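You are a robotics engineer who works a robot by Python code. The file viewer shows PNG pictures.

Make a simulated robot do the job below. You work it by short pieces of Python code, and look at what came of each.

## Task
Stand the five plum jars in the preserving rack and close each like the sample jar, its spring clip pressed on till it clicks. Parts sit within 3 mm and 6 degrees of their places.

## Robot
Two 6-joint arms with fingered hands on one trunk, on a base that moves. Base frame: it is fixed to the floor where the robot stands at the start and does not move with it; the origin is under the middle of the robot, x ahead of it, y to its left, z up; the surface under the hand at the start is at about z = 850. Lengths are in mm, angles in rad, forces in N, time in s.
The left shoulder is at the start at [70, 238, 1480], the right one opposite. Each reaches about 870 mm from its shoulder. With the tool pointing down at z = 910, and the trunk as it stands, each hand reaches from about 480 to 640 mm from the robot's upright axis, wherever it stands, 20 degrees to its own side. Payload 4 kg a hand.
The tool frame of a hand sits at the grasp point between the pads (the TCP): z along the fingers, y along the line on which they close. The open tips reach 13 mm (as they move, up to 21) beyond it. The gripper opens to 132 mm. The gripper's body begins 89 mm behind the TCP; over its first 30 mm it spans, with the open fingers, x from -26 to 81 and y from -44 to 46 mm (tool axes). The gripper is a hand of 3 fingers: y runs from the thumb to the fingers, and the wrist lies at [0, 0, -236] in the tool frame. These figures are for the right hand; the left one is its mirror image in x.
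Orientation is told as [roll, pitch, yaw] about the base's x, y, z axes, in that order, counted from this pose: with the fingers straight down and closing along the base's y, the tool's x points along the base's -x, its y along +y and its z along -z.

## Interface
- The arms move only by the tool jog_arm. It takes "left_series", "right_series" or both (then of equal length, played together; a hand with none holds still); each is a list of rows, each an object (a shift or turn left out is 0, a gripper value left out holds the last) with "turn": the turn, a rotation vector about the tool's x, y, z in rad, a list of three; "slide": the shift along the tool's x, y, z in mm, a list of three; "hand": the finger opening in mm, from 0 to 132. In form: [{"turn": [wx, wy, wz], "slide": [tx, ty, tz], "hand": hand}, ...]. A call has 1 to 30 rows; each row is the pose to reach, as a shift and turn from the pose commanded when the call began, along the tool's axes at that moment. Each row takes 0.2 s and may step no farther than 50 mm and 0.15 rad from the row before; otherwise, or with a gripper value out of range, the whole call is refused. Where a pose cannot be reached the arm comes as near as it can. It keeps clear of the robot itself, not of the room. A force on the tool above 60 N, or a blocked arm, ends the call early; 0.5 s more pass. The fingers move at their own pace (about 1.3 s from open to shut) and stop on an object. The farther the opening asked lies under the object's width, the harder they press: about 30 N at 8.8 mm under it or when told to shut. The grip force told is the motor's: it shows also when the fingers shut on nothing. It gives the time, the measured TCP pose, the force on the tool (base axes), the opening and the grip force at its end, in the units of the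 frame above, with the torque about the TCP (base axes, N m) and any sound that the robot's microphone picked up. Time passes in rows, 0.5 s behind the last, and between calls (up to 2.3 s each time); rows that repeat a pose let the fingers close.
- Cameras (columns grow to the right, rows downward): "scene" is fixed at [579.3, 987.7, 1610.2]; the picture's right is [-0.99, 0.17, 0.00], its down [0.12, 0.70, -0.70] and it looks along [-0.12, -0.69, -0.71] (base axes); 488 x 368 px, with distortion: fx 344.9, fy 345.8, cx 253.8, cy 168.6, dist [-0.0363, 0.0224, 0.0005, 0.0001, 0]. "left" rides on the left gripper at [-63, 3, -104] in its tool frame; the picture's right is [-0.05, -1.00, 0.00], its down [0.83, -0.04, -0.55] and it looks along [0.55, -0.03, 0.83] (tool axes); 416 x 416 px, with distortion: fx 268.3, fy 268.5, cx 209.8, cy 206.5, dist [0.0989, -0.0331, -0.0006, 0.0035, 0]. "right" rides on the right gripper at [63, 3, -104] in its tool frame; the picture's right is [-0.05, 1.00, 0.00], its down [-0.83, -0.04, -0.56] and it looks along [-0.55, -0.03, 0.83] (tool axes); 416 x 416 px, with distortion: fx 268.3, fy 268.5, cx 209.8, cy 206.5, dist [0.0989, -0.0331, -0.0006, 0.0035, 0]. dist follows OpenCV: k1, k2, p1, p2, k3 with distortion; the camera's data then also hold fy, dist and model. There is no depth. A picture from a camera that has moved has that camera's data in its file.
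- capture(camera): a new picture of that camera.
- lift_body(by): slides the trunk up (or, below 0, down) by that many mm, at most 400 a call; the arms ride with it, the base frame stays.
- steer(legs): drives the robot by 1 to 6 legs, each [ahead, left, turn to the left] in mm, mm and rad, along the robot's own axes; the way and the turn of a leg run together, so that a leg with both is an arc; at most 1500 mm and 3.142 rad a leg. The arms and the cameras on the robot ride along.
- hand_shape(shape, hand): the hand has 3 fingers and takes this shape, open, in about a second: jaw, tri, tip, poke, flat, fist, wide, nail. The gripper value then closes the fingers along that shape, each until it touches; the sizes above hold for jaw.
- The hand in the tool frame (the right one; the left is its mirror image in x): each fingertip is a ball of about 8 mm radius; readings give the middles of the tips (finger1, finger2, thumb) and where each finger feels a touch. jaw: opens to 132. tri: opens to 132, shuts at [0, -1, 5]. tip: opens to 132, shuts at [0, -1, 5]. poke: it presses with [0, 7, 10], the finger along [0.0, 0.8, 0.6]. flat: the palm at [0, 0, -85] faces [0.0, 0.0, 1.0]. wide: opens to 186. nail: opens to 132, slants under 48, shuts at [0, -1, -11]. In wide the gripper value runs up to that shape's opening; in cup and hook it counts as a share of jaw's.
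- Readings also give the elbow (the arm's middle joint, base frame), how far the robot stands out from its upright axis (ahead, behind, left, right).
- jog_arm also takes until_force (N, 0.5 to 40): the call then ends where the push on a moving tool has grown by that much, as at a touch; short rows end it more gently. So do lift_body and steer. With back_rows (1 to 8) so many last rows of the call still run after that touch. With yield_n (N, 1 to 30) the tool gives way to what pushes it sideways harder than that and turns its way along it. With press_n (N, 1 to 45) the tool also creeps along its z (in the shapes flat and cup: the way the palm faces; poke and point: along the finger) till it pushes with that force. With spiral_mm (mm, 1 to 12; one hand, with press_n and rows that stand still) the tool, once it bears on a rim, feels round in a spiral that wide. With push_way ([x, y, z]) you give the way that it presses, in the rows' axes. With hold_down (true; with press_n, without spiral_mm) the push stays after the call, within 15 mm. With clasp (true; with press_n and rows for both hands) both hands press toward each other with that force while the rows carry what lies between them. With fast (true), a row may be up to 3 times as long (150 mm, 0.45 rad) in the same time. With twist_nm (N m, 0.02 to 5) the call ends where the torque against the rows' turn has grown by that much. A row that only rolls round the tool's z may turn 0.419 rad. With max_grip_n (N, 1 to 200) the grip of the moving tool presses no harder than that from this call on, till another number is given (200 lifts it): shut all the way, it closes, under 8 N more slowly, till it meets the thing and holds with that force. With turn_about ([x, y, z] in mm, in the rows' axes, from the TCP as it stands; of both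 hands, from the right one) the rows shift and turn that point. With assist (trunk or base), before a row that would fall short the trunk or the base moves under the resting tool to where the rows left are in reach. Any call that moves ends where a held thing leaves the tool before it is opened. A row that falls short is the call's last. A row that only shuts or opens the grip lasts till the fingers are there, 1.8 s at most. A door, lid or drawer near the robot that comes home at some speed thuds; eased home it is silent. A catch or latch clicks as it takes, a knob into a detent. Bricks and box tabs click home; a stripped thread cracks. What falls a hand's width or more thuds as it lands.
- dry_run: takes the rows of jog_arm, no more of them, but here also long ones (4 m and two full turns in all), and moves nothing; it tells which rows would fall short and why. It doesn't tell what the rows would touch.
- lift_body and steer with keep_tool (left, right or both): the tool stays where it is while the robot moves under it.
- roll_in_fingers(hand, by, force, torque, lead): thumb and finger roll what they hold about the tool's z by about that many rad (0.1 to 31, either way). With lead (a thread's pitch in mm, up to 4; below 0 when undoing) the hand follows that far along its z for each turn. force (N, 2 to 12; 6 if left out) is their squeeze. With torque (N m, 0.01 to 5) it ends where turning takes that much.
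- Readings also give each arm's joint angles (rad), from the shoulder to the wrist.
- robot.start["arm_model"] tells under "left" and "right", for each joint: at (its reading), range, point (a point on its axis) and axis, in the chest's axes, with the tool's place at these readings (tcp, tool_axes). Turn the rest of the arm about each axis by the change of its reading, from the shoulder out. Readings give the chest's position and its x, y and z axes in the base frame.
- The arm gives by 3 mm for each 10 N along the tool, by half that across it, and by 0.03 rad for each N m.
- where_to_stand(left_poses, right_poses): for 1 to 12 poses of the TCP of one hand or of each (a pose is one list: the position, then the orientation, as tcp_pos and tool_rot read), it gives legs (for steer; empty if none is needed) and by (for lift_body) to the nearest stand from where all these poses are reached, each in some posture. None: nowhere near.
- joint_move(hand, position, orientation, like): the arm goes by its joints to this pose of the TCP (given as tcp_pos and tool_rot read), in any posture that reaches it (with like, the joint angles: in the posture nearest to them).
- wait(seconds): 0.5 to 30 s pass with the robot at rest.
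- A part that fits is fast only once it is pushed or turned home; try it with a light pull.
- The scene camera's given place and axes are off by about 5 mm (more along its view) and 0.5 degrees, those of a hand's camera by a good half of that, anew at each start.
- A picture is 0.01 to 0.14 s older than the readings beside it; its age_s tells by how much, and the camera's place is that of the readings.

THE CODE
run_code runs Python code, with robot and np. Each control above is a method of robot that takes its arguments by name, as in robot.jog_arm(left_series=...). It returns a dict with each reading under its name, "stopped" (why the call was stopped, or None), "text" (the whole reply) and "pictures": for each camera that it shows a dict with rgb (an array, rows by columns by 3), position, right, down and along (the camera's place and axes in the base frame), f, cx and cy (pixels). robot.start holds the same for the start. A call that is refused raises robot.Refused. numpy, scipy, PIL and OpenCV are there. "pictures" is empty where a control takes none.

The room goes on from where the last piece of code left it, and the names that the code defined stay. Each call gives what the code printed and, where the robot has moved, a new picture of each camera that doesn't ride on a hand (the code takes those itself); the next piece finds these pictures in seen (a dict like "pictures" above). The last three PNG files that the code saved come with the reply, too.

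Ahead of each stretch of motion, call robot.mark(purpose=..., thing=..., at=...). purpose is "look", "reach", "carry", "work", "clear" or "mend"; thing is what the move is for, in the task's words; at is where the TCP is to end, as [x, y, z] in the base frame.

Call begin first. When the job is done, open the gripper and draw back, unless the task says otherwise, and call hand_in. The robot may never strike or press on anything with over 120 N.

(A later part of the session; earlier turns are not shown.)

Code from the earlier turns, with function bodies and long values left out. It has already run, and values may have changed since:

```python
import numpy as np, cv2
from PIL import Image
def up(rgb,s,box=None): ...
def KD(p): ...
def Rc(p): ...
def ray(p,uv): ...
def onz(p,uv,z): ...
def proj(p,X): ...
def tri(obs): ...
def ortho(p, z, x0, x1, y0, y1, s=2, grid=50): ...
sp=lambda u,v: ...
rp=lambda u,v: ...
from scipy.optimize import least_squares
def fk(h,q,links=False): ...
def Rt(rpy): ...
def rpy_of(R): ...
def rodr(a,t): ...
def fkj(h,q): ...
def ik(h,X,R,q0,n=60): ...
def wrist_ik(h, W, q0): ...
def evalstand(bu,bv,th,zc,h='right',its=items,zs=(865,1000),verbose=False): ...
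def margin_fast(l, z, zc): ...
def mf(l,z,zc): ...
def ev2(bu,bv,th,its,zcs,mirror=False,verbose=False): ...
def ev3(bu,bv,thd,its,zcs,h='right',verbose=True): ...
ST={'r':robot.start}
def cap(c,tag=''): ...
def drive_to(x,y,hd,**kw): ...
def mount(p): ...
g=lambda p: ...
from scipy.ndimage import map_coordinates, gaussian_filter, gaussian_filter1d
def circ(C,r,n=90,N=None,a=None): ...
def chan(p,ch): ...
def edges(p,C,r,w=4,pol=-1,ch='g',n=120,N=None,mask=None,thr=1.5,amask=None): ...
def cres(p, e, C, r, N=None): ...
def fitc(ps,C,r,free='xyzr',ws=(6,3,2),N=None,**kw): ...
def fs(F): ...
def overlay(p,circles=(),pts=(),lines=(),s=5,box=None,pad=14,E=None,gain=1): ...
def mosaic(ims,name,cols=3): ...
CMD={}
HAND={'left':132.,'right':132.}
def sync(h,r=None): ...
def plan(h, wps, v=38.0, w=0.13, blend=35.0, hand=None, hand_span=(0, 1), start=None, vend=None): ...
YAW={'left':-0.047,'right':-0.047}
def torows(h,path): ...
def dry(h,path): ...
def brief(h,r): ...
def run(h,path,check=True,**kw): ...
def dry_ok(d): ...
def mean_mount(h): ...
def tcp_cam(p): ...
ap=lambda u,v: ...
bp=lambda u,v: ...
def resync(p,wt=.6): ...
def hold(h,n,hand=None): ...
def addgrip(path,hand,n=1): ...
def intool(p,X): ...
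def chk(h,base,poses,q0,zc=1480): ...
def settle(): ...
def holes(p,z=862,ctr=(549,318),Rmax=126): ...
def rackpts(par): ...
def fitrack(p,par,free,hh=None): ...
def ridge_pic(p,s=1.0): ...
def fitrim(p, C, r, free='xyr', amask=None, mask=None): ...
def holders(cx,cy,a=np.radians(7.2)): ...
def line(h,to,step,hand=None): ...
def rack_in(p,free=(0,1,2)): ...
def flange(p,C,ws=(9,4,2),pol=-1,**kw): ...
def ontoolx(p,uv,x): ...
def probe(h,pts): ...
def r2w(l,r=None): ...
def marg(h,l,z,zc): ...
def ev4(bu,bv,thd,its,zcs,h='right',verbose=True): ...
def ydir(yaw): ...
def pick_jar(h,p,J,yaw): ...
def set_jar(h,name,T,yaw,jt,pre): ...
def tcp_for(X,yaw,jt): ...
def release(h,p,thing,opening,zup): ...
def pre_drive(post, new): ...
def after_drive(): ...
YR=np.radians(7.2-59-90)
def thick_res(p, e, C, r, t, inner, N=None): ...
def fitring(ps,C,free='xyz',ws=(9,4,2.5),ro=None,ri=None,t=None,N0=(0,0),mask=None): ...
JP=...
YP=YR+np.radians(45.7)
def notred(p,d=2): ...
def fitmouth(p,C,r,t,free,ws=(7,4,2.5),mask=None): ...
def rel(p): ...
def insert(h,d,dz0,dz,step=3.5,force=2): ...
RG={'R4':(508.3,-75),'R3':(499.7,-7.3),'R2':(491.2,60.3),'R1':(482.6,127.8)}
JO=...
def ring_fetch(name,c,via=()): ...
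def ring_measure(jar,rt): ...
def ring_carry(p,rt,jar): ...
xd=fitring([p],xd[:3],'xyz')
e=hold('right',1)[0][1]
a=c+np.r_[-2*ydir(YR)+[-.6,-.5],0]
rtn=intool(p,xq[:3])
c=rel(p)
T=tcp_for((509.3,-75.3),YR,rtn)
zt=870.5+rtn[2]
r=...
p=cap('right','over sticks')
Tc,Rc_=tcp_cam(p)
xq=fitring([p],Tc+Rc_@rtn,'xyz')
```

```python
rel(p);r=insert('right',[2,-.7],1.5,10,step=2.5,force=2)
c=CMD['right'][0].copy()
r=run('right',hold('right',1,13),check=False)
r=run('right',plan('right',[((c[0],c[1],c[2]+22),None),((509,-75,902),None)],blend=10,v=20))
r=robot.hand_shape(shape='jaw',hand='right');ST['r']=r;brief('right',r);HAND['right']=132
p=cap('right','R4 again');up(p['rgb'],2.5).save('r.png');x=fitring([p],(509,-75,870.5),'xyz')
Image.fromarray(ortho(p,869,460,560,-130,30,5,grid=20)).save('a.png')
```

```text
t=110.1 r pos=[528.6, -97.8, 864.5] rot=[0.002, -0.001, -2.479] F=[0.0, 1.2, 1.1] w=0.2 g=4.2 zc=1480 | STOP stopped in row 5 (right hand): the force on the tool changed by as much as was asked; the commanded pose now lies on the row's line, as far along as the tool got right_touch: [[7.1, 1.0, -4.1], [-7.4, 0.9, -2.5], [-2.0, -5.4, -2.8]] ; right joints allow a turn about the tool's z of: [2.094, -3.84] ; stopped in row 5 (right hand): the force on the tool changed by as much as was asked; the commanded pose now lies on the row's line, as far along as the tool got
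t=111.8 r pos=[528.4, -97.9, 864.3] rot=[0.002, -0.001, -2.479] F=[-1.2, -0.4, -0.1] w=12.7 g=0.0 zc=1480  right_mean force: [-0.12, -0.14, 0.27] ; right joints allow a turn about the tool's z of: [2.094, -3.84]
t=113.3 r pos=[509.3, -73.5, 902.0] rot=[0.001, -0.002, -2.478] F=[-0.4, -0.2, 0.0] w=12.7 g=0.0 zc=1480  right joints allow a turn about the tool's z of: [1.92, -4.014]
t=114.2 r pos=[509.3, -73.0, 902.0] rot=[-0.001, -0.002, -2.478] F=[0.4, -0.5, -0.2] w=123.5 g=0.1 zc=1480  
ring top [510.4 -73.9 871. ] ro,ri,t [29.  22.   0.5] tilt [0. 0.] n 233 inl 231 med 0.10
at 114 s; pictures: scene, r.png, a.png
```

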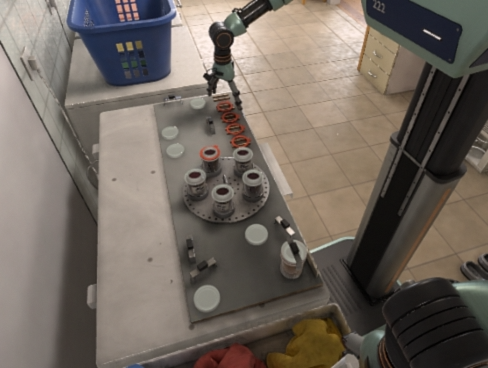

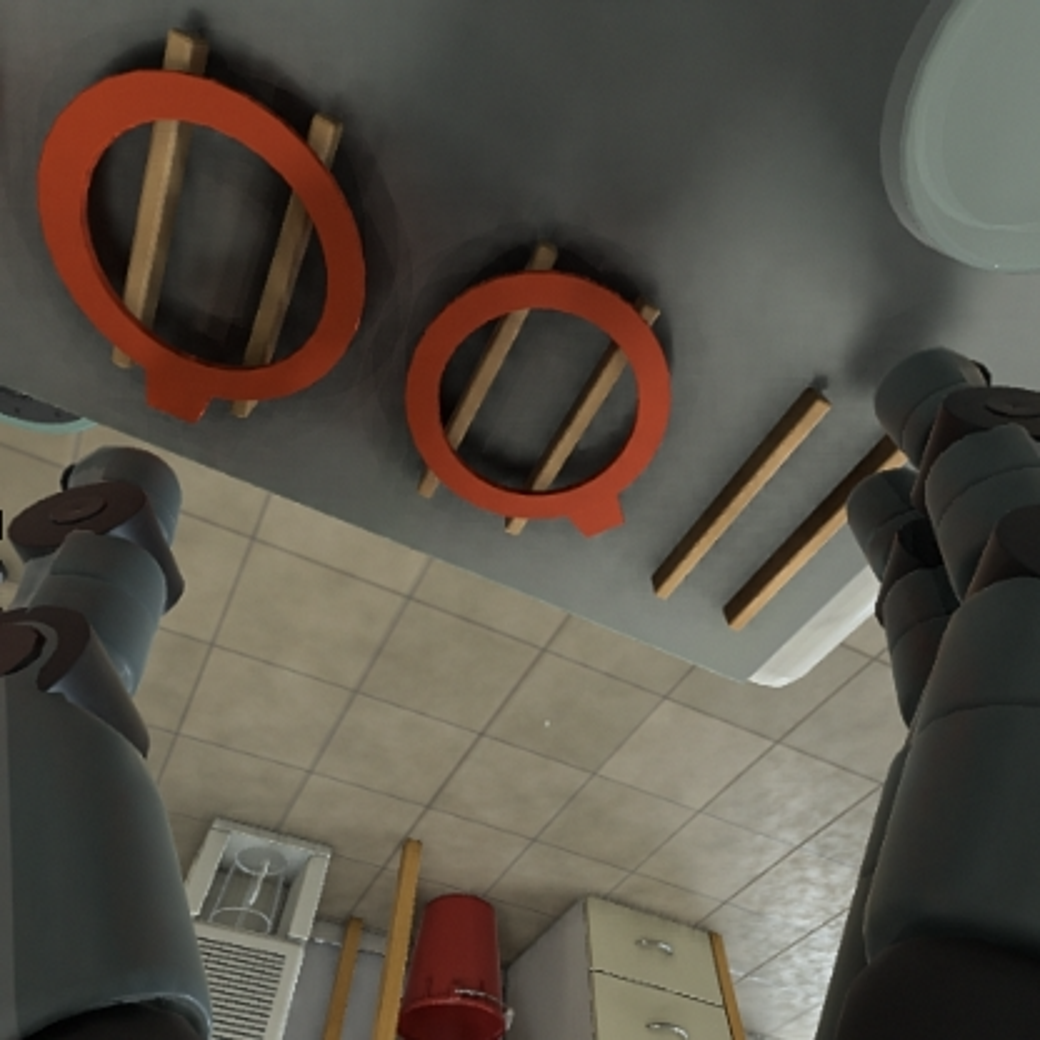

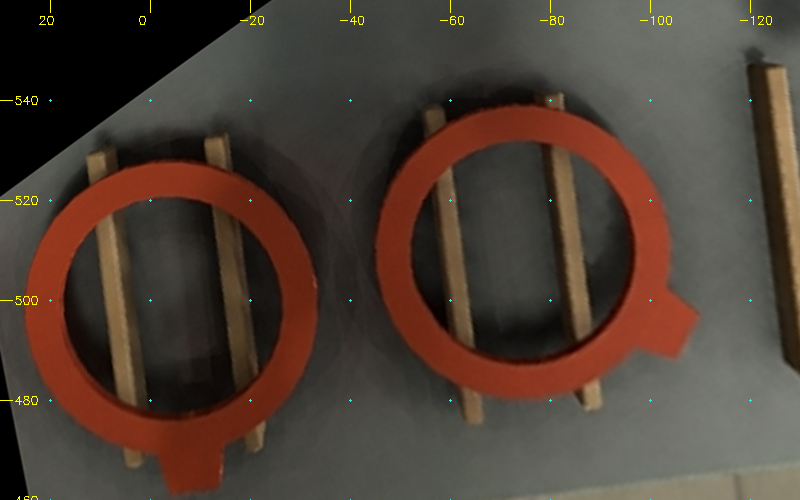

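```python
RL=0.016
def ring_grip(p,x,yaw=YR,slow=False):
    h='right';rel(p);T=tcp_for(x[:3],yaw,np.array([-.7,.0,0]));o=(RL,0,yaw)
    path=plan(h,[((T[0],T[1],890),o),((T[0],T[1],x[2]+10),o)],blend=4,v=7 if slow else 14,hand=63)
    r=run(h,path)
    r=run(h,line(h,(T[0],T[1],x[2]),2.5),until_force=2.5)
    r=run(h,hold(h,1,40),max_grip_n=6,check=False)
    p=cap(h,'ring grip');xx=fitring([p],x[:3]+[0,0,.5],'xyz');rt=intool(p,xx[:3])
    tz=np.array(r['right_touch'])[:,2]-np.array(r['right_fingertips'])[:,2] if len(r.get('right_touch',[]))==3 else None
    print('in tool',rt.round(1),'touch below tip middles',tz)
    up(p['rgb'],4,(80,80,340,280)).save('a.png')
    return p,rt,tz
robot.mark(purpose='mend',thing='rubber ring',at=[510.4,-73.9,875])
p,rt,tz=ring_grip(p,x,slow=True)
```

```text
t=115.7 r pos=[511.7, -75.6, 880.8] rot=[0.011, -0.001, -2.48] F=[-0.5, -0.2, 0.4] w=69.2 g=0.1 zc=1480  right joints allow a turn about the tool's z of: [1.92, -4.014]
t=117.1 r pos=[511.3, -74.7, 873.8] rot=[0.011, -0.003, -2.478] F=[0.5, -0.3, 0.6] w=62.3 g=0.0 zc=1480 | STOP stopped in row 4 (right hand): the force on the tool changed by as much as was asked; the commanded pose now lies on the row's line, as far along as the tool got right joints allow a turn about the tool's z of: [1.92, -3.84] ; stopped in row 4 (right hand): the force on the tool changed by as much as was asked; the commanded pose now lies on the row's line, as far along as the tool got
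t=117.9 r pos=[511.1, -74.4, 874.0] rot=[0.011, -0.003, -2.478] F=[-0.9, 0.6, 0.7] w=50.9 g=6.0 zc=1480  right_mean force: [-0.09, 0.24, 0.68] ; right_touch: [[8.3, 27.4, 5.1], [-10.3, 27.7, 5.9], [0.0, -29.6, 4.7]] ; right joints allow a turn about the tool's z of: [1.92, -3.84]
ring top [509.7 -74.4 871. ] ro,ri,t [29.  22.   0.5] tilt [0. 0.] n 222 inl 211 med 0.19
in tool [-0.8 -0.8  3.4] touch below tip middles [0.7 1.1 0.4]
at 118 s; pictures: scene, a.png
```

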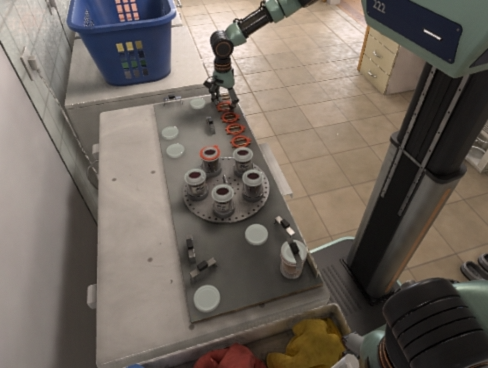

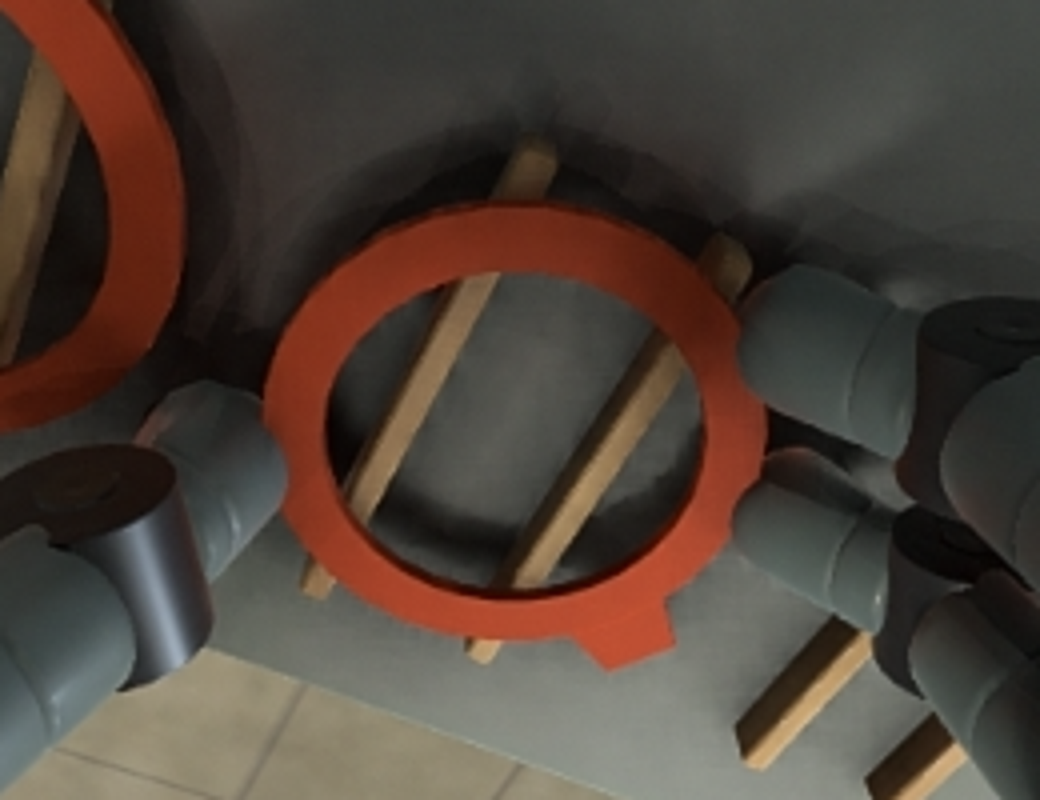

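```python
def ring_measure(jar,rt):
    p=cap('right','ring at '+jar);Tc,Rc_=tcp_cam(p);xr=fitring([p],Tc+Rc_@rt,'xyz',ws=(5,2.5));par=rack_in(p)
    J=holders(*par[:2])[jar]+JO[jar]
    m,e=fitmouth(p,np.r_[J,par[2]+79.2],17.55,9,'xy',mask=notred(p,3),ws=(4,2.5))
    print('d mouth',(m[:2]-xr[:2]).round(1),'d holes',(J-xr[:2]).round(1),'ring top over plate %.1f'%(xr[2]-par[2]),intool(p,xr[:3]).round(1))
    Image.fromarray(overlay(p,[(m[:3],17.55),(m[:3]-[0,0,9],17.55),(xr[:3],29)],s=4,box=(100,60,320,280))).save('b.png')
    return p,m[:2]-xr[:2],xr[2]-par[2],J-xr[:2]
def ring_carry(p,rt,jar,yp):
    c=rel(p);T=tcp_for(JP[jar],yp,rt);y0=YAW['right']
    robot.mark(purpose='carry',thing='rubber ring',at=[float(T[0]),float(T[1]),944])
    mid=c[:2]+(T-c[:2])*.4;o=(RL,0,yp)
    r=run('right',plan('right',[((c[0],c[1],915),None),((mid[0],mid[1],978),(RL,0,.5*(yp+y0))),((T[0],T[1],978),o),((T[0],T[1],960),o)],blend=[22,50,12]))
    assert not r['stopped']
    return ring_measure(jar,rt)
def ring_set(p,d,hz,jar,rt):
    assert np.linalg.norm(d)<5 and 84<hz<95
    rel(p);r=insert('right',d,max(.5,hz-85.5),hz-72.8+2.5)
    p,d,hz,dh=ring_measure(jar,rt);return p,d,hz
p,d,hz,dh=ring_carry(p,rt,'H1',YR-np.radians(11))
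```

```text
t=122.0 r pos=[634.6, 328.8, 960.3] rot=[0.021, -0.001, -2.663] F=[-0.1, -0.1, 0.3] w=51.0 g=6.0 zc=1481  right_touch: [[9.4, 27.1, 4.7], [-11.9, 27.8, 5.1], [-0.9, -26.6, 4.2]] ; right joints allow a turn about the tool's z of: [1.571, -4.363]
ring top [632.6 328.7 955.6] ro,ri,t [29.  22.   0.5] tilt [0. 0.] n 218 inl 210 med 0.25
rack [550.2 320.6 866.8] 97.2 14 0.12
mouth [631.86 331.09 946.    17.55   9.  ] n 83 inl 53 med 0.30
d mouth [-0.7  2.4] d holes [-0.2  2.4] ring top over plate 88.8 [-1.1 -0.6  3.7]
at 122 s; pictures: scene, b.png
```

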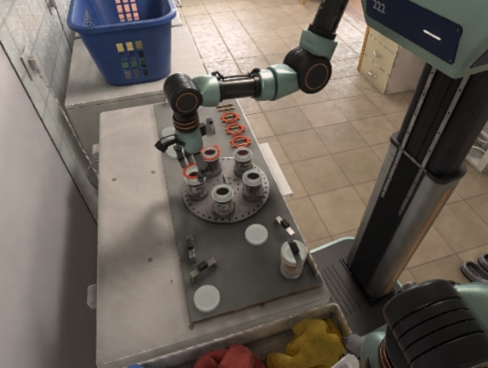

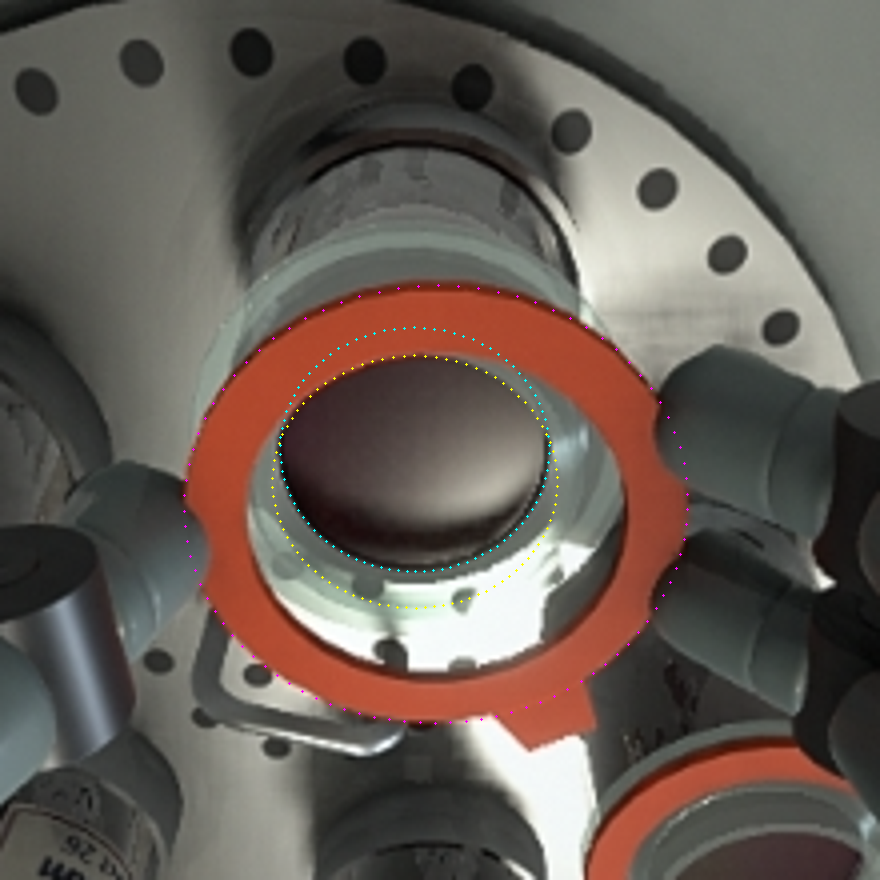

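```python
p,d,hz=ring_set(p,(d+dh)/2,hz,'H1',rt)
assert hz<74.5 and np.linalg.norm(d)<2
def ring_reach(name,c):
    h='right';X=RG[name]
    robot.mark(purpose='reach',thing='rubber ring',at=[X[0],X[1],874])
    pre=[((c[0],c[1],982),None)] if c is not None else []
    mid=np.array(X)+(np.array(CMD[h][0][:2])-X)*0.25;o=(RL,0,YR)
    r=run(h,plan(h,pre+[((mid[0],mid[1],968),(RL,0,.75*YR+.25*YAW[h])),((X[0],X[1],900),o)],blend=[18]*len(pre)+[40],hand=63))
    p=cap(h,name+' hover');x=fitring([p],(X[0],X[1],870),'xyz')
    assert np.linalg.norm(x[:2]-X)<6 and abs(x[2]-870.3)<3
    return p,x
c=release('right',p,'rubber ring',64,0)
p,x=ring_reach('R3',c)
p,rt,tz=ring_grip(p,x)
```

```text
t=124.0 r pos=[634.6, 331.7, 944.1] rot=[0.021, -0.001, -2.663] F=[0.7, 0.9, 1.3] w=50.3 g=5.8 zc=1481 | STOP stopped in row 6 (right hand): the force on the tool changed by as much as was asked; the commanded pose now lies on the row's line, as far along as the tool got right_touch: [[8.5, 27.4, 5.9], [-10.7, 28.0, 4.1], [-0.2, -28.2, 5.3]] ; right joints allow a turn about the tool's z of: [1.571, -4.363] ; stopped in row 6 (right hand): the force on the tool changed by as much as was asked; the commanded pose now lies on the row's line, as far along as the tool got
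ring top [632.1 331.1 940.5] ro,ri,t [29.  22.   0.5] tilt [0. 0.] n 188 inl 162 med 0.24
rack [550.5 320.  867.6] 97.2 15 0.14
mouth [632.1  330.78 946.82  17.55   9.  ] n 104 inl 75 med 0.40
d mouth [-0.  -0.4] d holes [ 0.6 -0.7] ring top over plate 72.9 [-1.5 -0.8  3.6]
t=125.2 r pos=[634.4, 331.9, 943.8] rot=[0.021, -0.001, -2.663] F=[0.5, 0.0, 0.1] w=62.9 g=0.1 zc=1481  right_mean force: [0.24, -0.11, 0.49] ; right joints allow a turn about the tool's z of: [1.571, -4.363]
t=128.9 r pos=[499.9, -7.9, 897.6] rot=[0.017, 0.006, -2.474] F=[-0.6, -0.5, 0.3] w=63.0 g=0.0 zc=1479  right joints allow a turn about the tool's z of: [1.745, -4.189]
ring top [499.9  -5.4 870.8] ro,ri,t [29.  22.   0.5] tilt [0. 0.] n 232 inl 232 med 0.10
t=129.8 r pos=[500.9, -4.3, 880.1] rot=[0.017, 0.006, -2.474] F=[0.1, 0.1, 0.5] w=63.0 g=0.1 zc=1479  right joints allow a turn about the tool's z of: [1.745, -4.014]
t=131.2 r pos=[499.2, -5.4, 874.2] rot=[0.016, 0.008, -2.473] F=[0.9, 0.1, 1.9] w=63.8 g=0.0 zc=1479 | STOP stopped in row 4 (right hand): the force on the tool changed by as much as was asked; the commanded pose now lies on the row's line, as far along as the tool got right_touch: [-, -, [-3.1, -45.3, 14.5]] ; right joints allow a turn about the tool's z of: [1.745, -4.014] ; stopped in row 4 (right hand): the force on the tool changed by as much as was asked; the commanded pose now lies on the row's line, as far along as the tool got
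t=132.1 r pos=[498.7, -5.9, 874.2] rot=[0.018, 0.006, -2.475] F=[-1.1, 0.0, 1.0] w=51.8 g=6.0 zc=1479  right_mean force: [-0.22, 0.15, 1.23] ; right_touch: [[9.4, 28.2, 5.3], [-7.4, 28.9, 5.1], [-1.1, -29.2, 6.1]] ; right joints allow a turn about the tool's z of: [1.745, -4.014]
ring top [499.3  -3.6 871.3] ro,ri,t [29.  22.   0.5] tilt [0. 0.] n 217 inl 209 med 0.17
in tool [-0.5 -1.1  3.4] touch below tip middles [0.4 0.2 2.3]
at 132 s; pictures: scene, b.png, a.png
```

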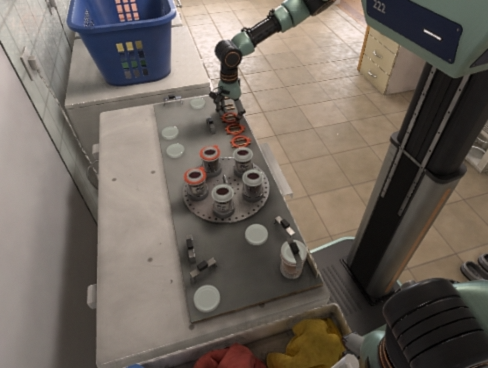

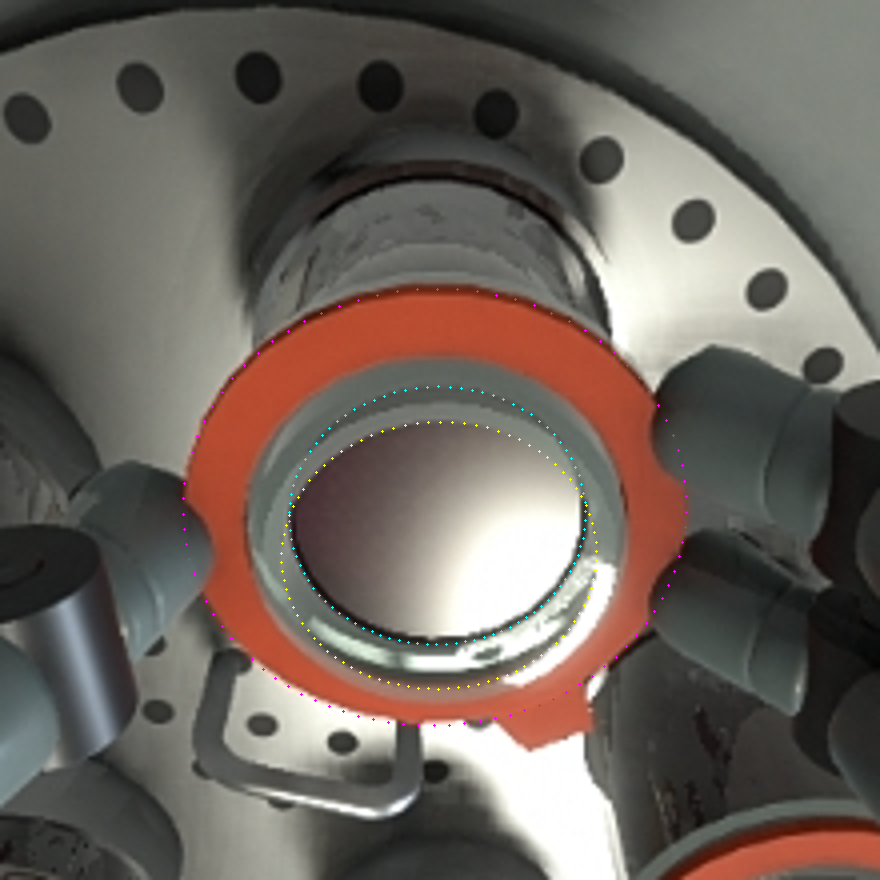

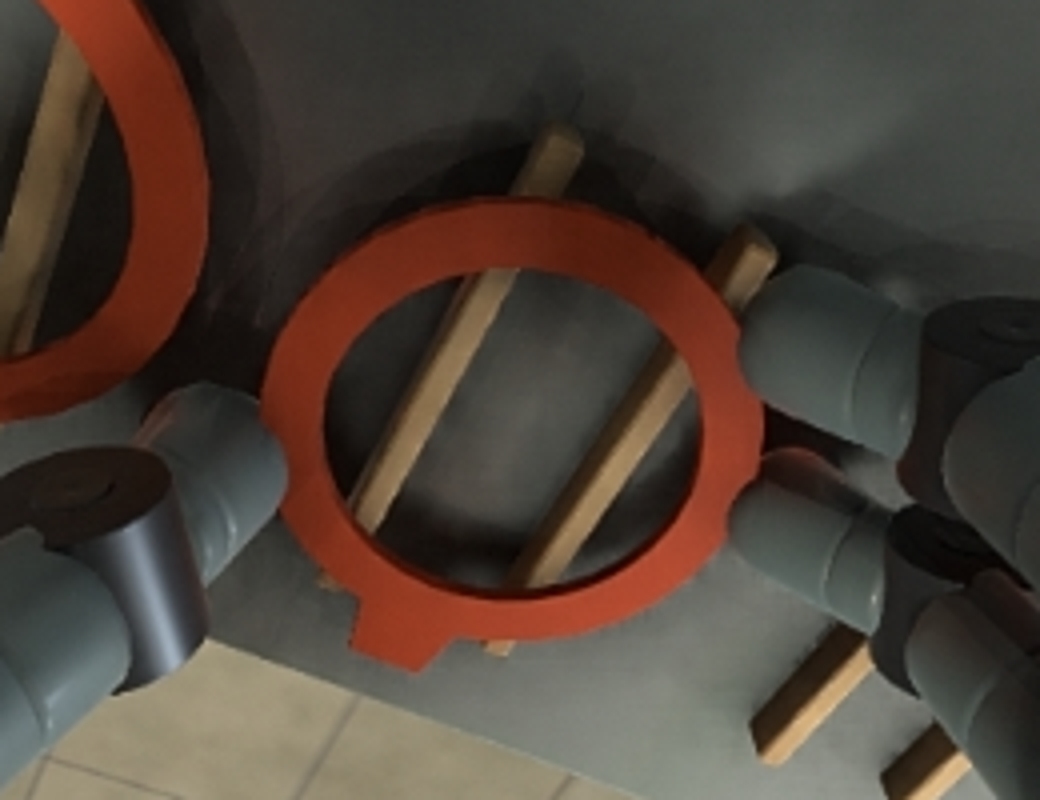

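```python
p,d,hz,dh=ring_carry(p,rt,'H3',YP)
assert np.linalg.norm(d-dh)<2
p,d,hz=ring_set(p,(d+dh)/2,hz,'H3',rt)
```

```text
t=134.8 r pos=[494.5, 260.3, 960.8] rot=[0.016, -0.003, -1.679] F=[0.0, 0.8, 0.7] w=51.5 g=5.9 zc=1480  right_touch: [[7.1, 28.5, 5.2], [-7.4, 27.6, 4.4], [0.6, -27.7, 4.1]] ; right joints allow a turn about the tool's z of: [2.618, -3.316]
ring top [493.6 261.8 956.8] ro,ri,t [29.  22.   0.5] tilt [0. 0.] n 212 inl 198 med 0.20
rack [550.7 319.6 868. ] 97.2 13 0.21
mouth [491.6  263.95 947.22  17.55   9.  ] n 79 inl 73 med 0.17
d mouth [-2.   2.2] d holes [-1.3  1.3] ring top over plate 88.8 [-0.4 -1.1  3.5]
t=136.7 r pos=[492.9, 262.6, 943.8] rot=[0.016, -0.001, -1.681] F=[-1.5, 0.5, 0.7] w=51.0 g=6.0 zc=1480 | STOP stopped in row 6 (right hand): the force on the tool changed by as much as was asked; the commanded pose now lies on the row's line, as far along as the tool got right_touch: [[9.7, 26.3, 4.5], [-8.8, 27.7, 4.5], [0.6, -28.0, 5.2]] ; right joints allow a turn about the tool's z of: [2.618, -3.316] ; stopped in row 6 (right hand): the force on the tool changed by as much as was asked; the commanded pose now lies on the row's line, as far along as the tool got
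ring top [492.2 263.1 942. ] ro,ri,t [29.  22.   0.5] tilt [0. 0.] n 194 inl 176 med 0.26
rack [551.2 318.4 868.8] 97.2 12 0.18
mouth [492.19 262.61 947.99  17.55   9.  ] n 116 inl 97 med 0.19
d mouth [-0.  -0.5] d holes [ 0.5 -1.3] ring top over plate 73.2 [-0.6 -1.5  3.2]
at 137 s; pictures: scene, b.png
```

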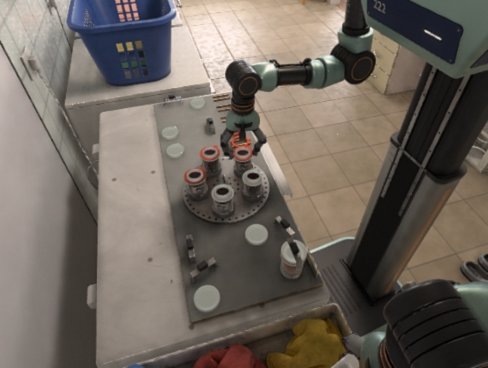

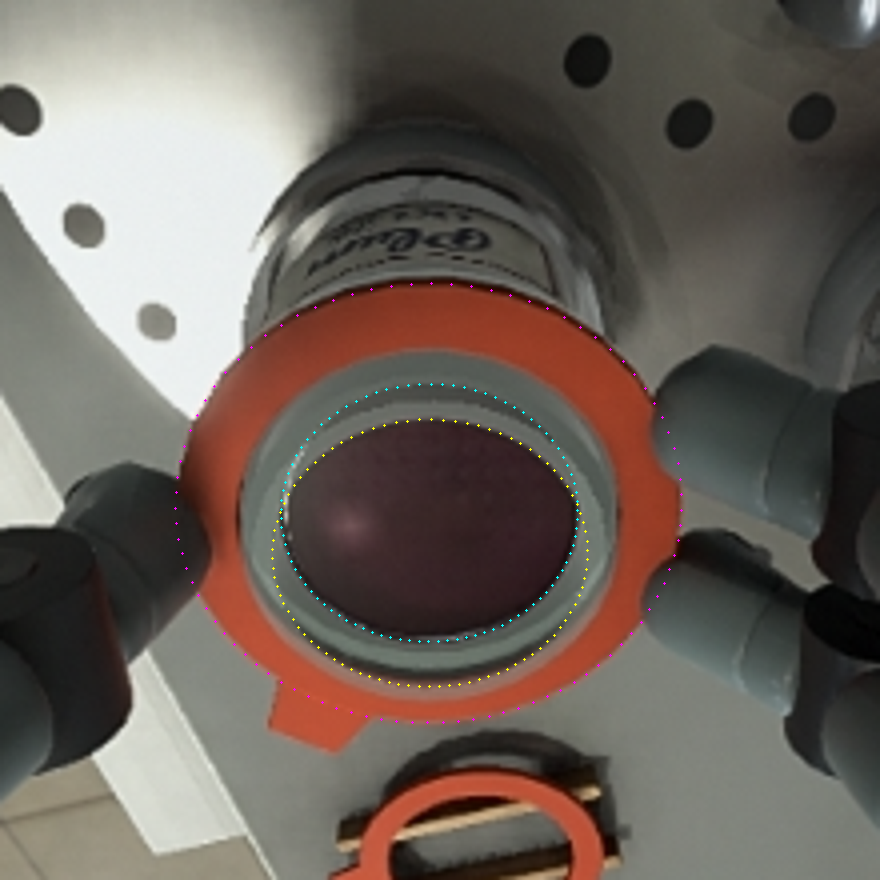

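```python
LID={'LA':(611.5,-116),'LB':(712.5,43),'LC':(695,137)}
YL=-1.35
for n in LID: print(n,probe('right',[((493,262,985),YP),((*LID[n],960),YL),((*LID[n],874),YL)]))
c=release('right',p,'rubber ring',66,0)
X=LID['LC']
robot.mark(purpose='reach',thing='glass lid',at=[X[0],X[1],874])
r=run('right',plan('right',[((c[0],c[1],982),None),((650,150,972),(RL,0,YL)),((X[0],X[1],905),(RL,0,YL))],blend=[18,35],hand=68))
p=cap('right','LC hover');pLC=p;up(p['rgb'],2.5).save('r.png');up(p['rgb'],8,(145,95,275,215)).save('a.png')
```

```text
LA every row is in reach
LB every row is in reach
LC every row is in reach
t=138.5 r pos=[493.0, 262.8, 942.4] rot=[0.016, -0.001, -1.681] F=[0.5, -0.1, -0.5] w=64.8 g=0.1 zc=1480  right_mean force: [-0.1, -0.15, 0.23] ; right joints allow a turn about the tool's z of: [2.618, -3.316]
t=140.9 r pos=[695.5, 134.3, 903.3] rot=[0.009, 0.0, -1.347] F=[0.4, 0.3, 0.0] w=67.1 g=0.1 zc=1480  right joints allow a turn about the tool's z of: [3.142, -2.793]
at 141 s; pictures: scene, r.png, a.png
```

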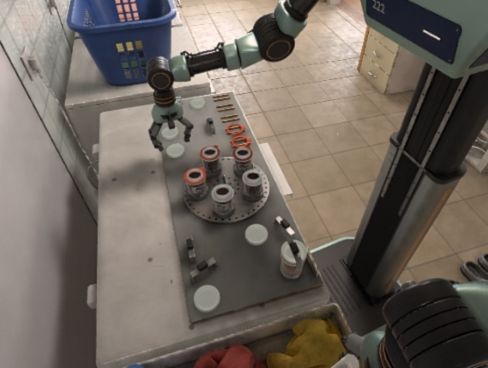

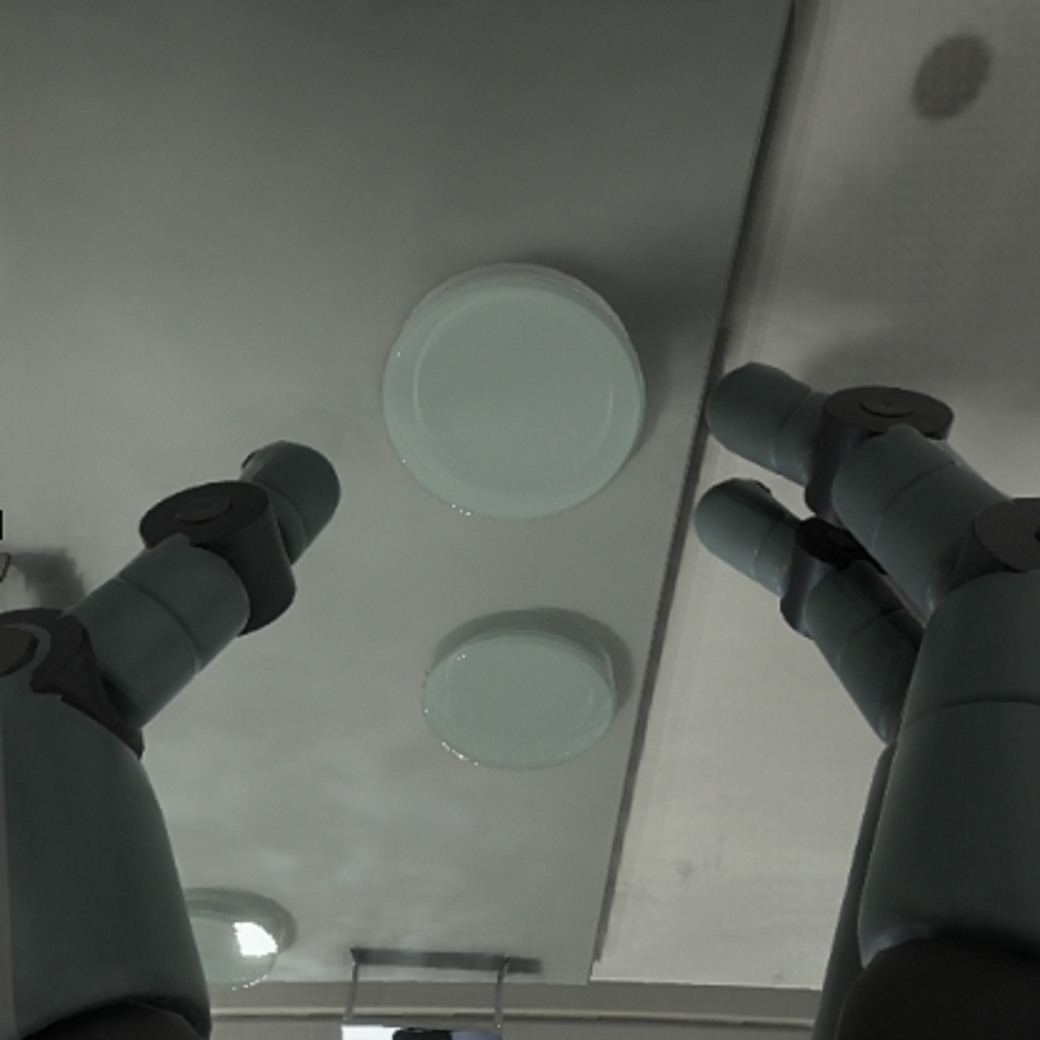

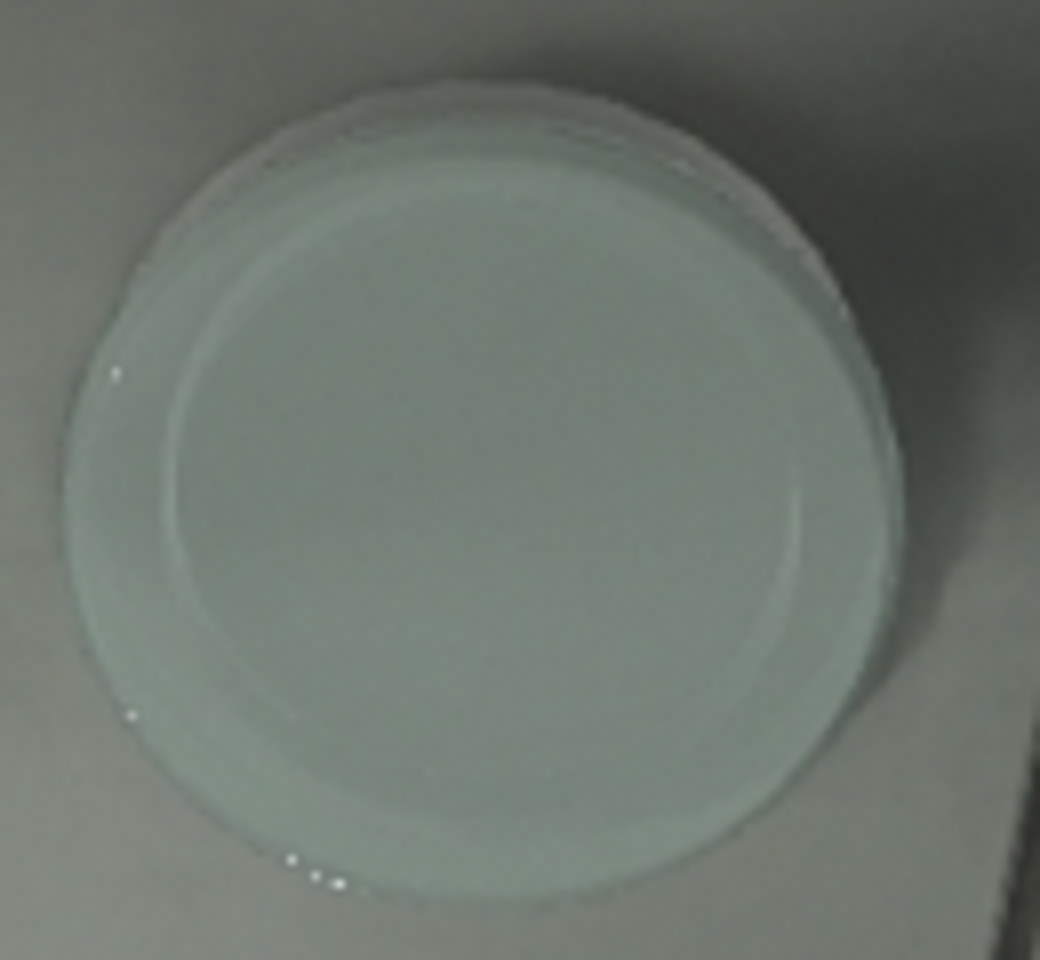

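```python
def fitlid(p,C,free='xyz',r=29.,t=3.5,ws=(9,4,2.5),mask=None,thr=.8):
    x=np.r_[C,r,t].astype(float);idx=['xyzrt'.index(c) for c in free]
    q=dict(p);q['rgb']=np.stack([gaussian_filter(p['rgb'][...,k].astype('f4'),.6) for k in range(3)],-1)
    for w in ws:
        e=edges(q,x[:3]-[0,0,x[4]/2],x[3],w=w+1,pol=-1,ch='green',thr=thr,mask=mask)
        def f(v):
            y=x.copy();y[idx]=v;return thick_res(p,e,y[:3],y[3],y[4],False)
        s=least_squares(f,x[idx],loss='cauchy',f_scale=.6);x[idx]=s.x
    rs=f(x[idx]);print('lid top',x.round(1),'n',len(rs),'inl',(np.abs(rs)<.9).sum(),'med %.2f'%np.median(np.abs(rs)));return x,e
xl,e=fitlid(p,(695,137,872),'xyzt');xl,e=fitlid(p,(695,137,872),'xyz')
Image.fromarray(overlay(p,[(xl[:3],29),(xl[:3]-[0,0,3.5],29),(np.r_[xl[:2],861],29),(xl[:3]-[0,0,3.5],22)],E=e,s=7)).save('a.png')
```

```text
lid top [6.937e+02 1.349e+02 8.700e+02 2.900e+01 2.000e-01] n 120 inl 119 med 0.15
lid top [693.8 134.1 869.1  29.    3.5] n 120 inl 115 med 0.31
at 141 s; pictures: a.png
```

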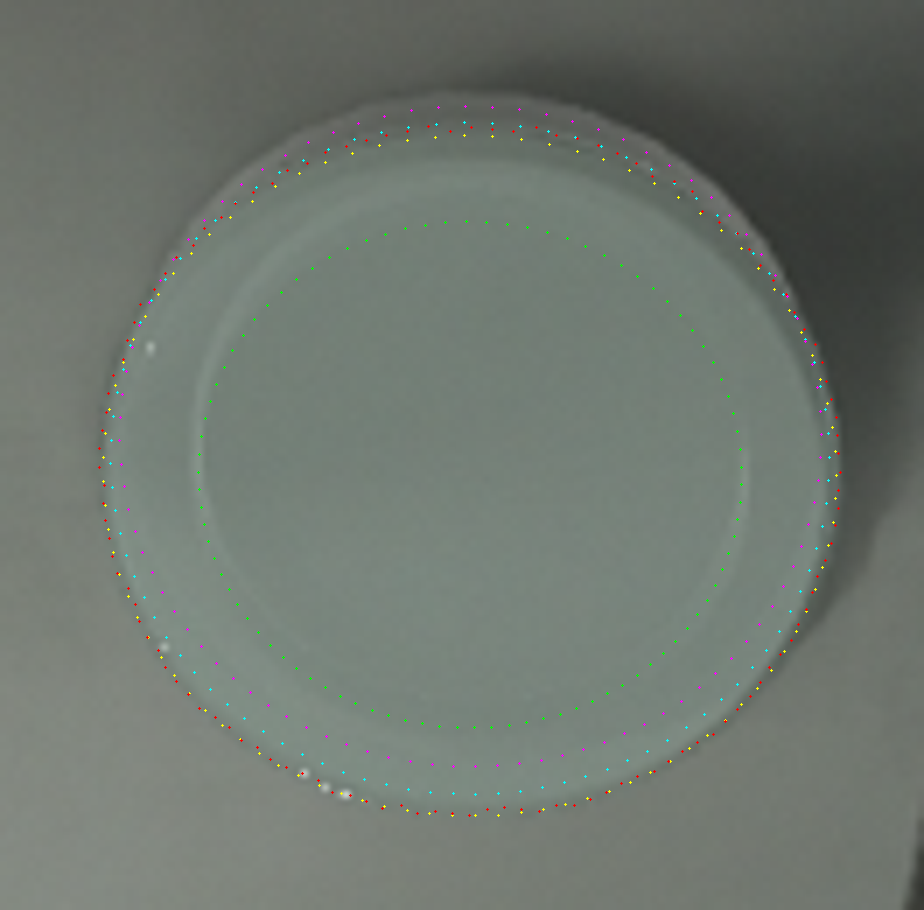

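```python
np.set_printoptions(suppress=True)
def lid_grip(h,p,x,yaw,bias,RLh=None):
    rel(p);T=tcp_for(x[:3],yaw,np.array(bias));o=(RL if RLh is None else RLh,0,yaw)
    r=run(h,plan(h,[((T[0],T[1],892),o),((T[0],T[1],x[2]+10),o)],blend=4,v=15))
    r=run(h,line(h,(T[0],T[1],x[2]-1),2.5),until_force=2.5)
    r=run(h,hold(h,1,40),max_grip_n=10,check=False)
    p=cap(h,'lid grip');Tc,Rc_=tcp_cam(p);xx,e=fitlid(p,Tc+Rc_@[bias[0],bias[1]-.6,3.6],t=0,ws=(5,3,2));lt=intool(p,xx[:3])
    print('in tool',lt.round(1),r[h+'_fingertips'])
    Image.fromarray(overlay(p,[(xx[:3],29)],E=e,s=4,box=(80,80,340,280))).save('a.png')
    return p,lt
xl,e=fitlid(p,(694,135,870),t=0)
p,lt=lid_grip('right',p,xl,YL,[-.7,0,0])
```

```text
lid top [693.7 134.9 870.1  29.    0. ] n 120 inl 119 med 0.13
t=142.2 r pos=[693.4, 135.5, 877.7] rot=[0.011, -0.002, -1.349] F=[0.8, 1.0, -0.1] w=67.1 g=0.1 zc=1480  right joints allow a turn about the tool's z of: [3.142, -2.793]
t=143.5 r pos=[693.7, 134.8, 874.1] rot=[0.011, -0.002, -1.349] F=[0.2, 0.2, 1.5] w=67.3 g=0.1 zc=1480 | STOP stopped in row 4 (right hand): the force on the tool changed by as much as was asked; the commanded pose now lies on the row's line, as far along as the tool got right joints allow a turn about the tool's z of: [3.142, -2.793] ; stopped in row 4 (right hand): the force on the tool changed by as much as was asked; the commanded pose now lies on the row's line, as far along as the tool got
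t=144.6 r pos=[693.4, 134.6, 874.5] rot=[0.011, -0.002, -1.349] F=[-0.4, -1.5, 1.1] w=50.8 g=10.6 zc=1480  right_mean force: [-0.17, -0.2, 0.88] ; right_touch: [[9.1, 27.9, 7.2], [-8.8, 28.0, 5.1], [-0.7, -28.6, 4.8]] ; right joints allow a turn about the tool's z of: [3.142, -2.793]
lid top [692.  135.  870.2  29.    0. ] n 101 inl 92 med 0.37
in tool [-1.1 -0.7  4.3] [[12.2, 33.0, 4.8], [-12.5, 33.1, 4.8], [-0.3, -33.7, 3.6]]
at 145 s; pictures: scene, a.png
```

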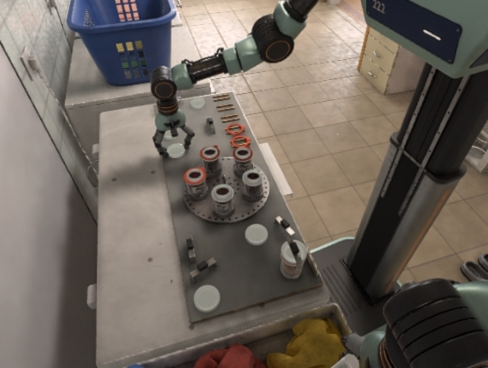

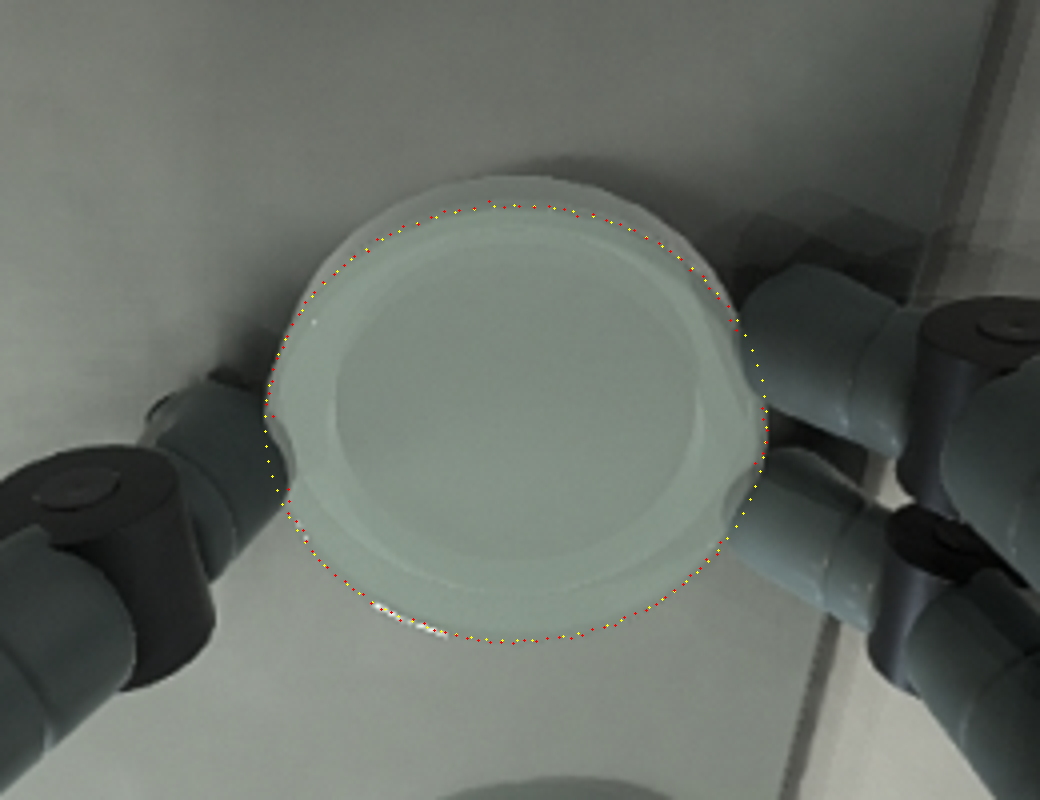

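```python
JO={'H1':np.array([.4,.4]),'H2':np.array([-.9,1.0]),'H3':np.array([.7,.4]),'H4':np.array([0,.7]),'H5':np.array([-.7,.1])}
JP={'H1':np.array([633.0,329.8]),'H2':np.array([585.4,245.3]),'H3':np.array([492.4,262.8]),'H4':np.array([479.5,359.5]),'H5':np.array([566.2,399.8])}
def lid_measure(h,jar,lt):
    p=cap(h,'lid at '+jar);Tc,Rc_=tcp_cam(p);X=Tc+Rc_@lt;par=rack_in(p);J=holders(*par[:2])[jar]+JO[jar]
    try: xx,e=fitlid(p,X,t=0,ws=(3,2),free='xy')
    except Exception: xx=X
    cd=(p['position'][:2]-J);a0=np.arctan2(cd[1],cd[0])
    try:
        Fr=fitc([p],np.r_[J,par[2]+72.6],29,free='xy',ws=(4,2.5),ch='red',pol=-1,thr=8,amask=lambda a:np.cos(a-a0)>.15);dr=(Fr['C'][:2]-X[:2]).round(1);nn=Fr['inl']
    except Exception: dr=None;nn=0
    print('d holes',(J-X[:2]).round(1),'d ring',dr,nn,'lid shift',(xx[:2]-X[:2]).round(1),'lid rim over plate %.1f'%(X[2]-par[2]))
    Image.fromarray(overlay(p,[(X,29),(np.r_[J,par[2]+72.6],29)],s=4,box=(100,60,320,280))).save('b.png')
    return p,J-X[:2],X[2]-par[2],dr
def lid_carry(h,p,lt,jar,yp,zt=988):
    c=rel(p);T=tcp_for(JP[jar],yp,lt);y0=YAW[h];rl=rpy_of(CMD[h][1])[0]
    robot.mark(purpose='carry',thing='glass lid',at=[float(T[0]),float(T[1]),954])
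    D=np.linalg.norm(T-c[:2]);mid=c[:2]+(T-c[:2])*min(.35,max(0,1-130/D));o=(rl,0,yp)
    r=run(h,plan(h,[((c[0],c[1],915),None),((mid[0],mid[1],zt),(rl,0,.5*(yp+y0))),((T[0],T[1],zt),o),((T[0],T[1],969),o)],blend=[22,40,12]))
    assert not r['stopped']
    return lid_measure(h,jar,lt)
p,d,hz,dr=lid_carry('right',p,lt,'H1',YL)
```

```text
t=147.2 r pos=[634.0, 331.1, 969.4] rot=[0.013, 0.005, -1.348] F=[-0.7, -0.7, 0.5] w=50.4 g=10.1 zc=1480  right_touch: [[9.2, 27.6, 7.2], [-8.9, 28.1, 4.9], [0.6, -27.2, 4.1]] ; right joints allow a turn about the tool's z of: [2.967, -2.967]
rack [551.7 318.9 867.6] 97.2 15 0.2
lid top [633.2 330.4 964.9  29.    0. ] n 90 inl 65 med 0.50
d holes [ 0.4 -0.7] d ring [ 0.2 -0.2] 42 lid shift [0.2 0.1] lid rim over plate 97.2
at 147 s; pictures: scene, b.png
```

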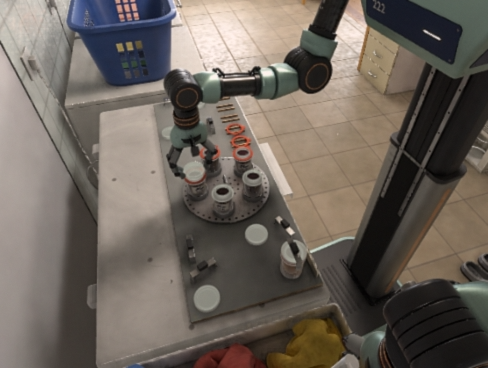

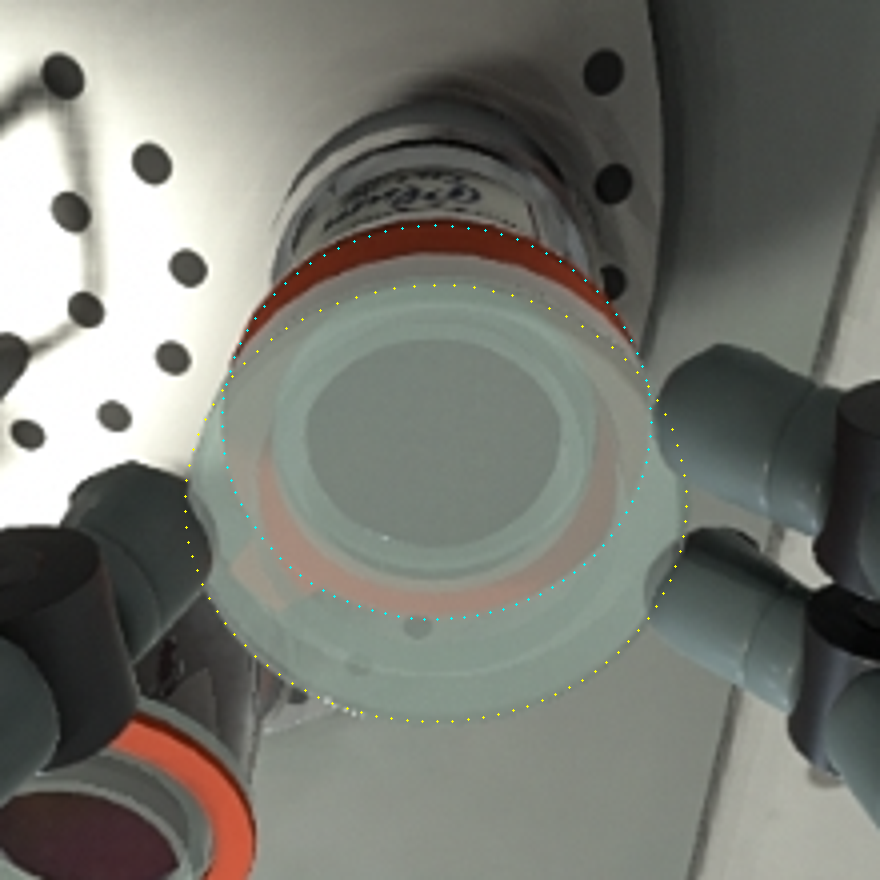

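```python
def lid_set(h,p,d,hz,jar,lt):
    assert np.linalg.norm(d)<5 and 92<hz<103
    rel(p);r=insert(h,d,max(.5,hz-93.5),hz-81.8+3,force=2.5)
    return lid_measure(h,jar,lt)
p,d,hz,dr=lid_set('right',p,(d+dr)/2,hz,'H1',lt)
```

```text
t=149.1 r pos=[633.0, 330.8, 954.2] rot=[0.013, 0.005, -1.348] F=[-0.5, -0.7, -0.3] w=50.1 g=9.7 zc=1480 | STOP stopped in row 6 (right hand): the force on the tool changed by as much as was asked; the commanded pose now lies on the row's line, as far along as the tool got right_touch: [[8.8, 28.2, 7.0], [-9.7, 27.2, 4.3], [-0.2, -26.6, 3.2]] ; right joints allow a turn about the tool's z of: [2.967, -2.967] ; stopped in row 6 (right hand): the force on the tool changed by as much as was asked; the commanded pose now lies on the row's line, as far along as the tool got
rack [550.5 318.4 867.2] 97.2 16 0.14
lid top [633.2 329.9 950.4  29.    0. ] n 93 inl 66 med 0.55
d holes [-0.9 -0.7] d ring [-0.3  0.8] 18 lid shift [0.1 0.2] lid rim over plate 83.2
at 149 s; pictures: scene, b.png
```

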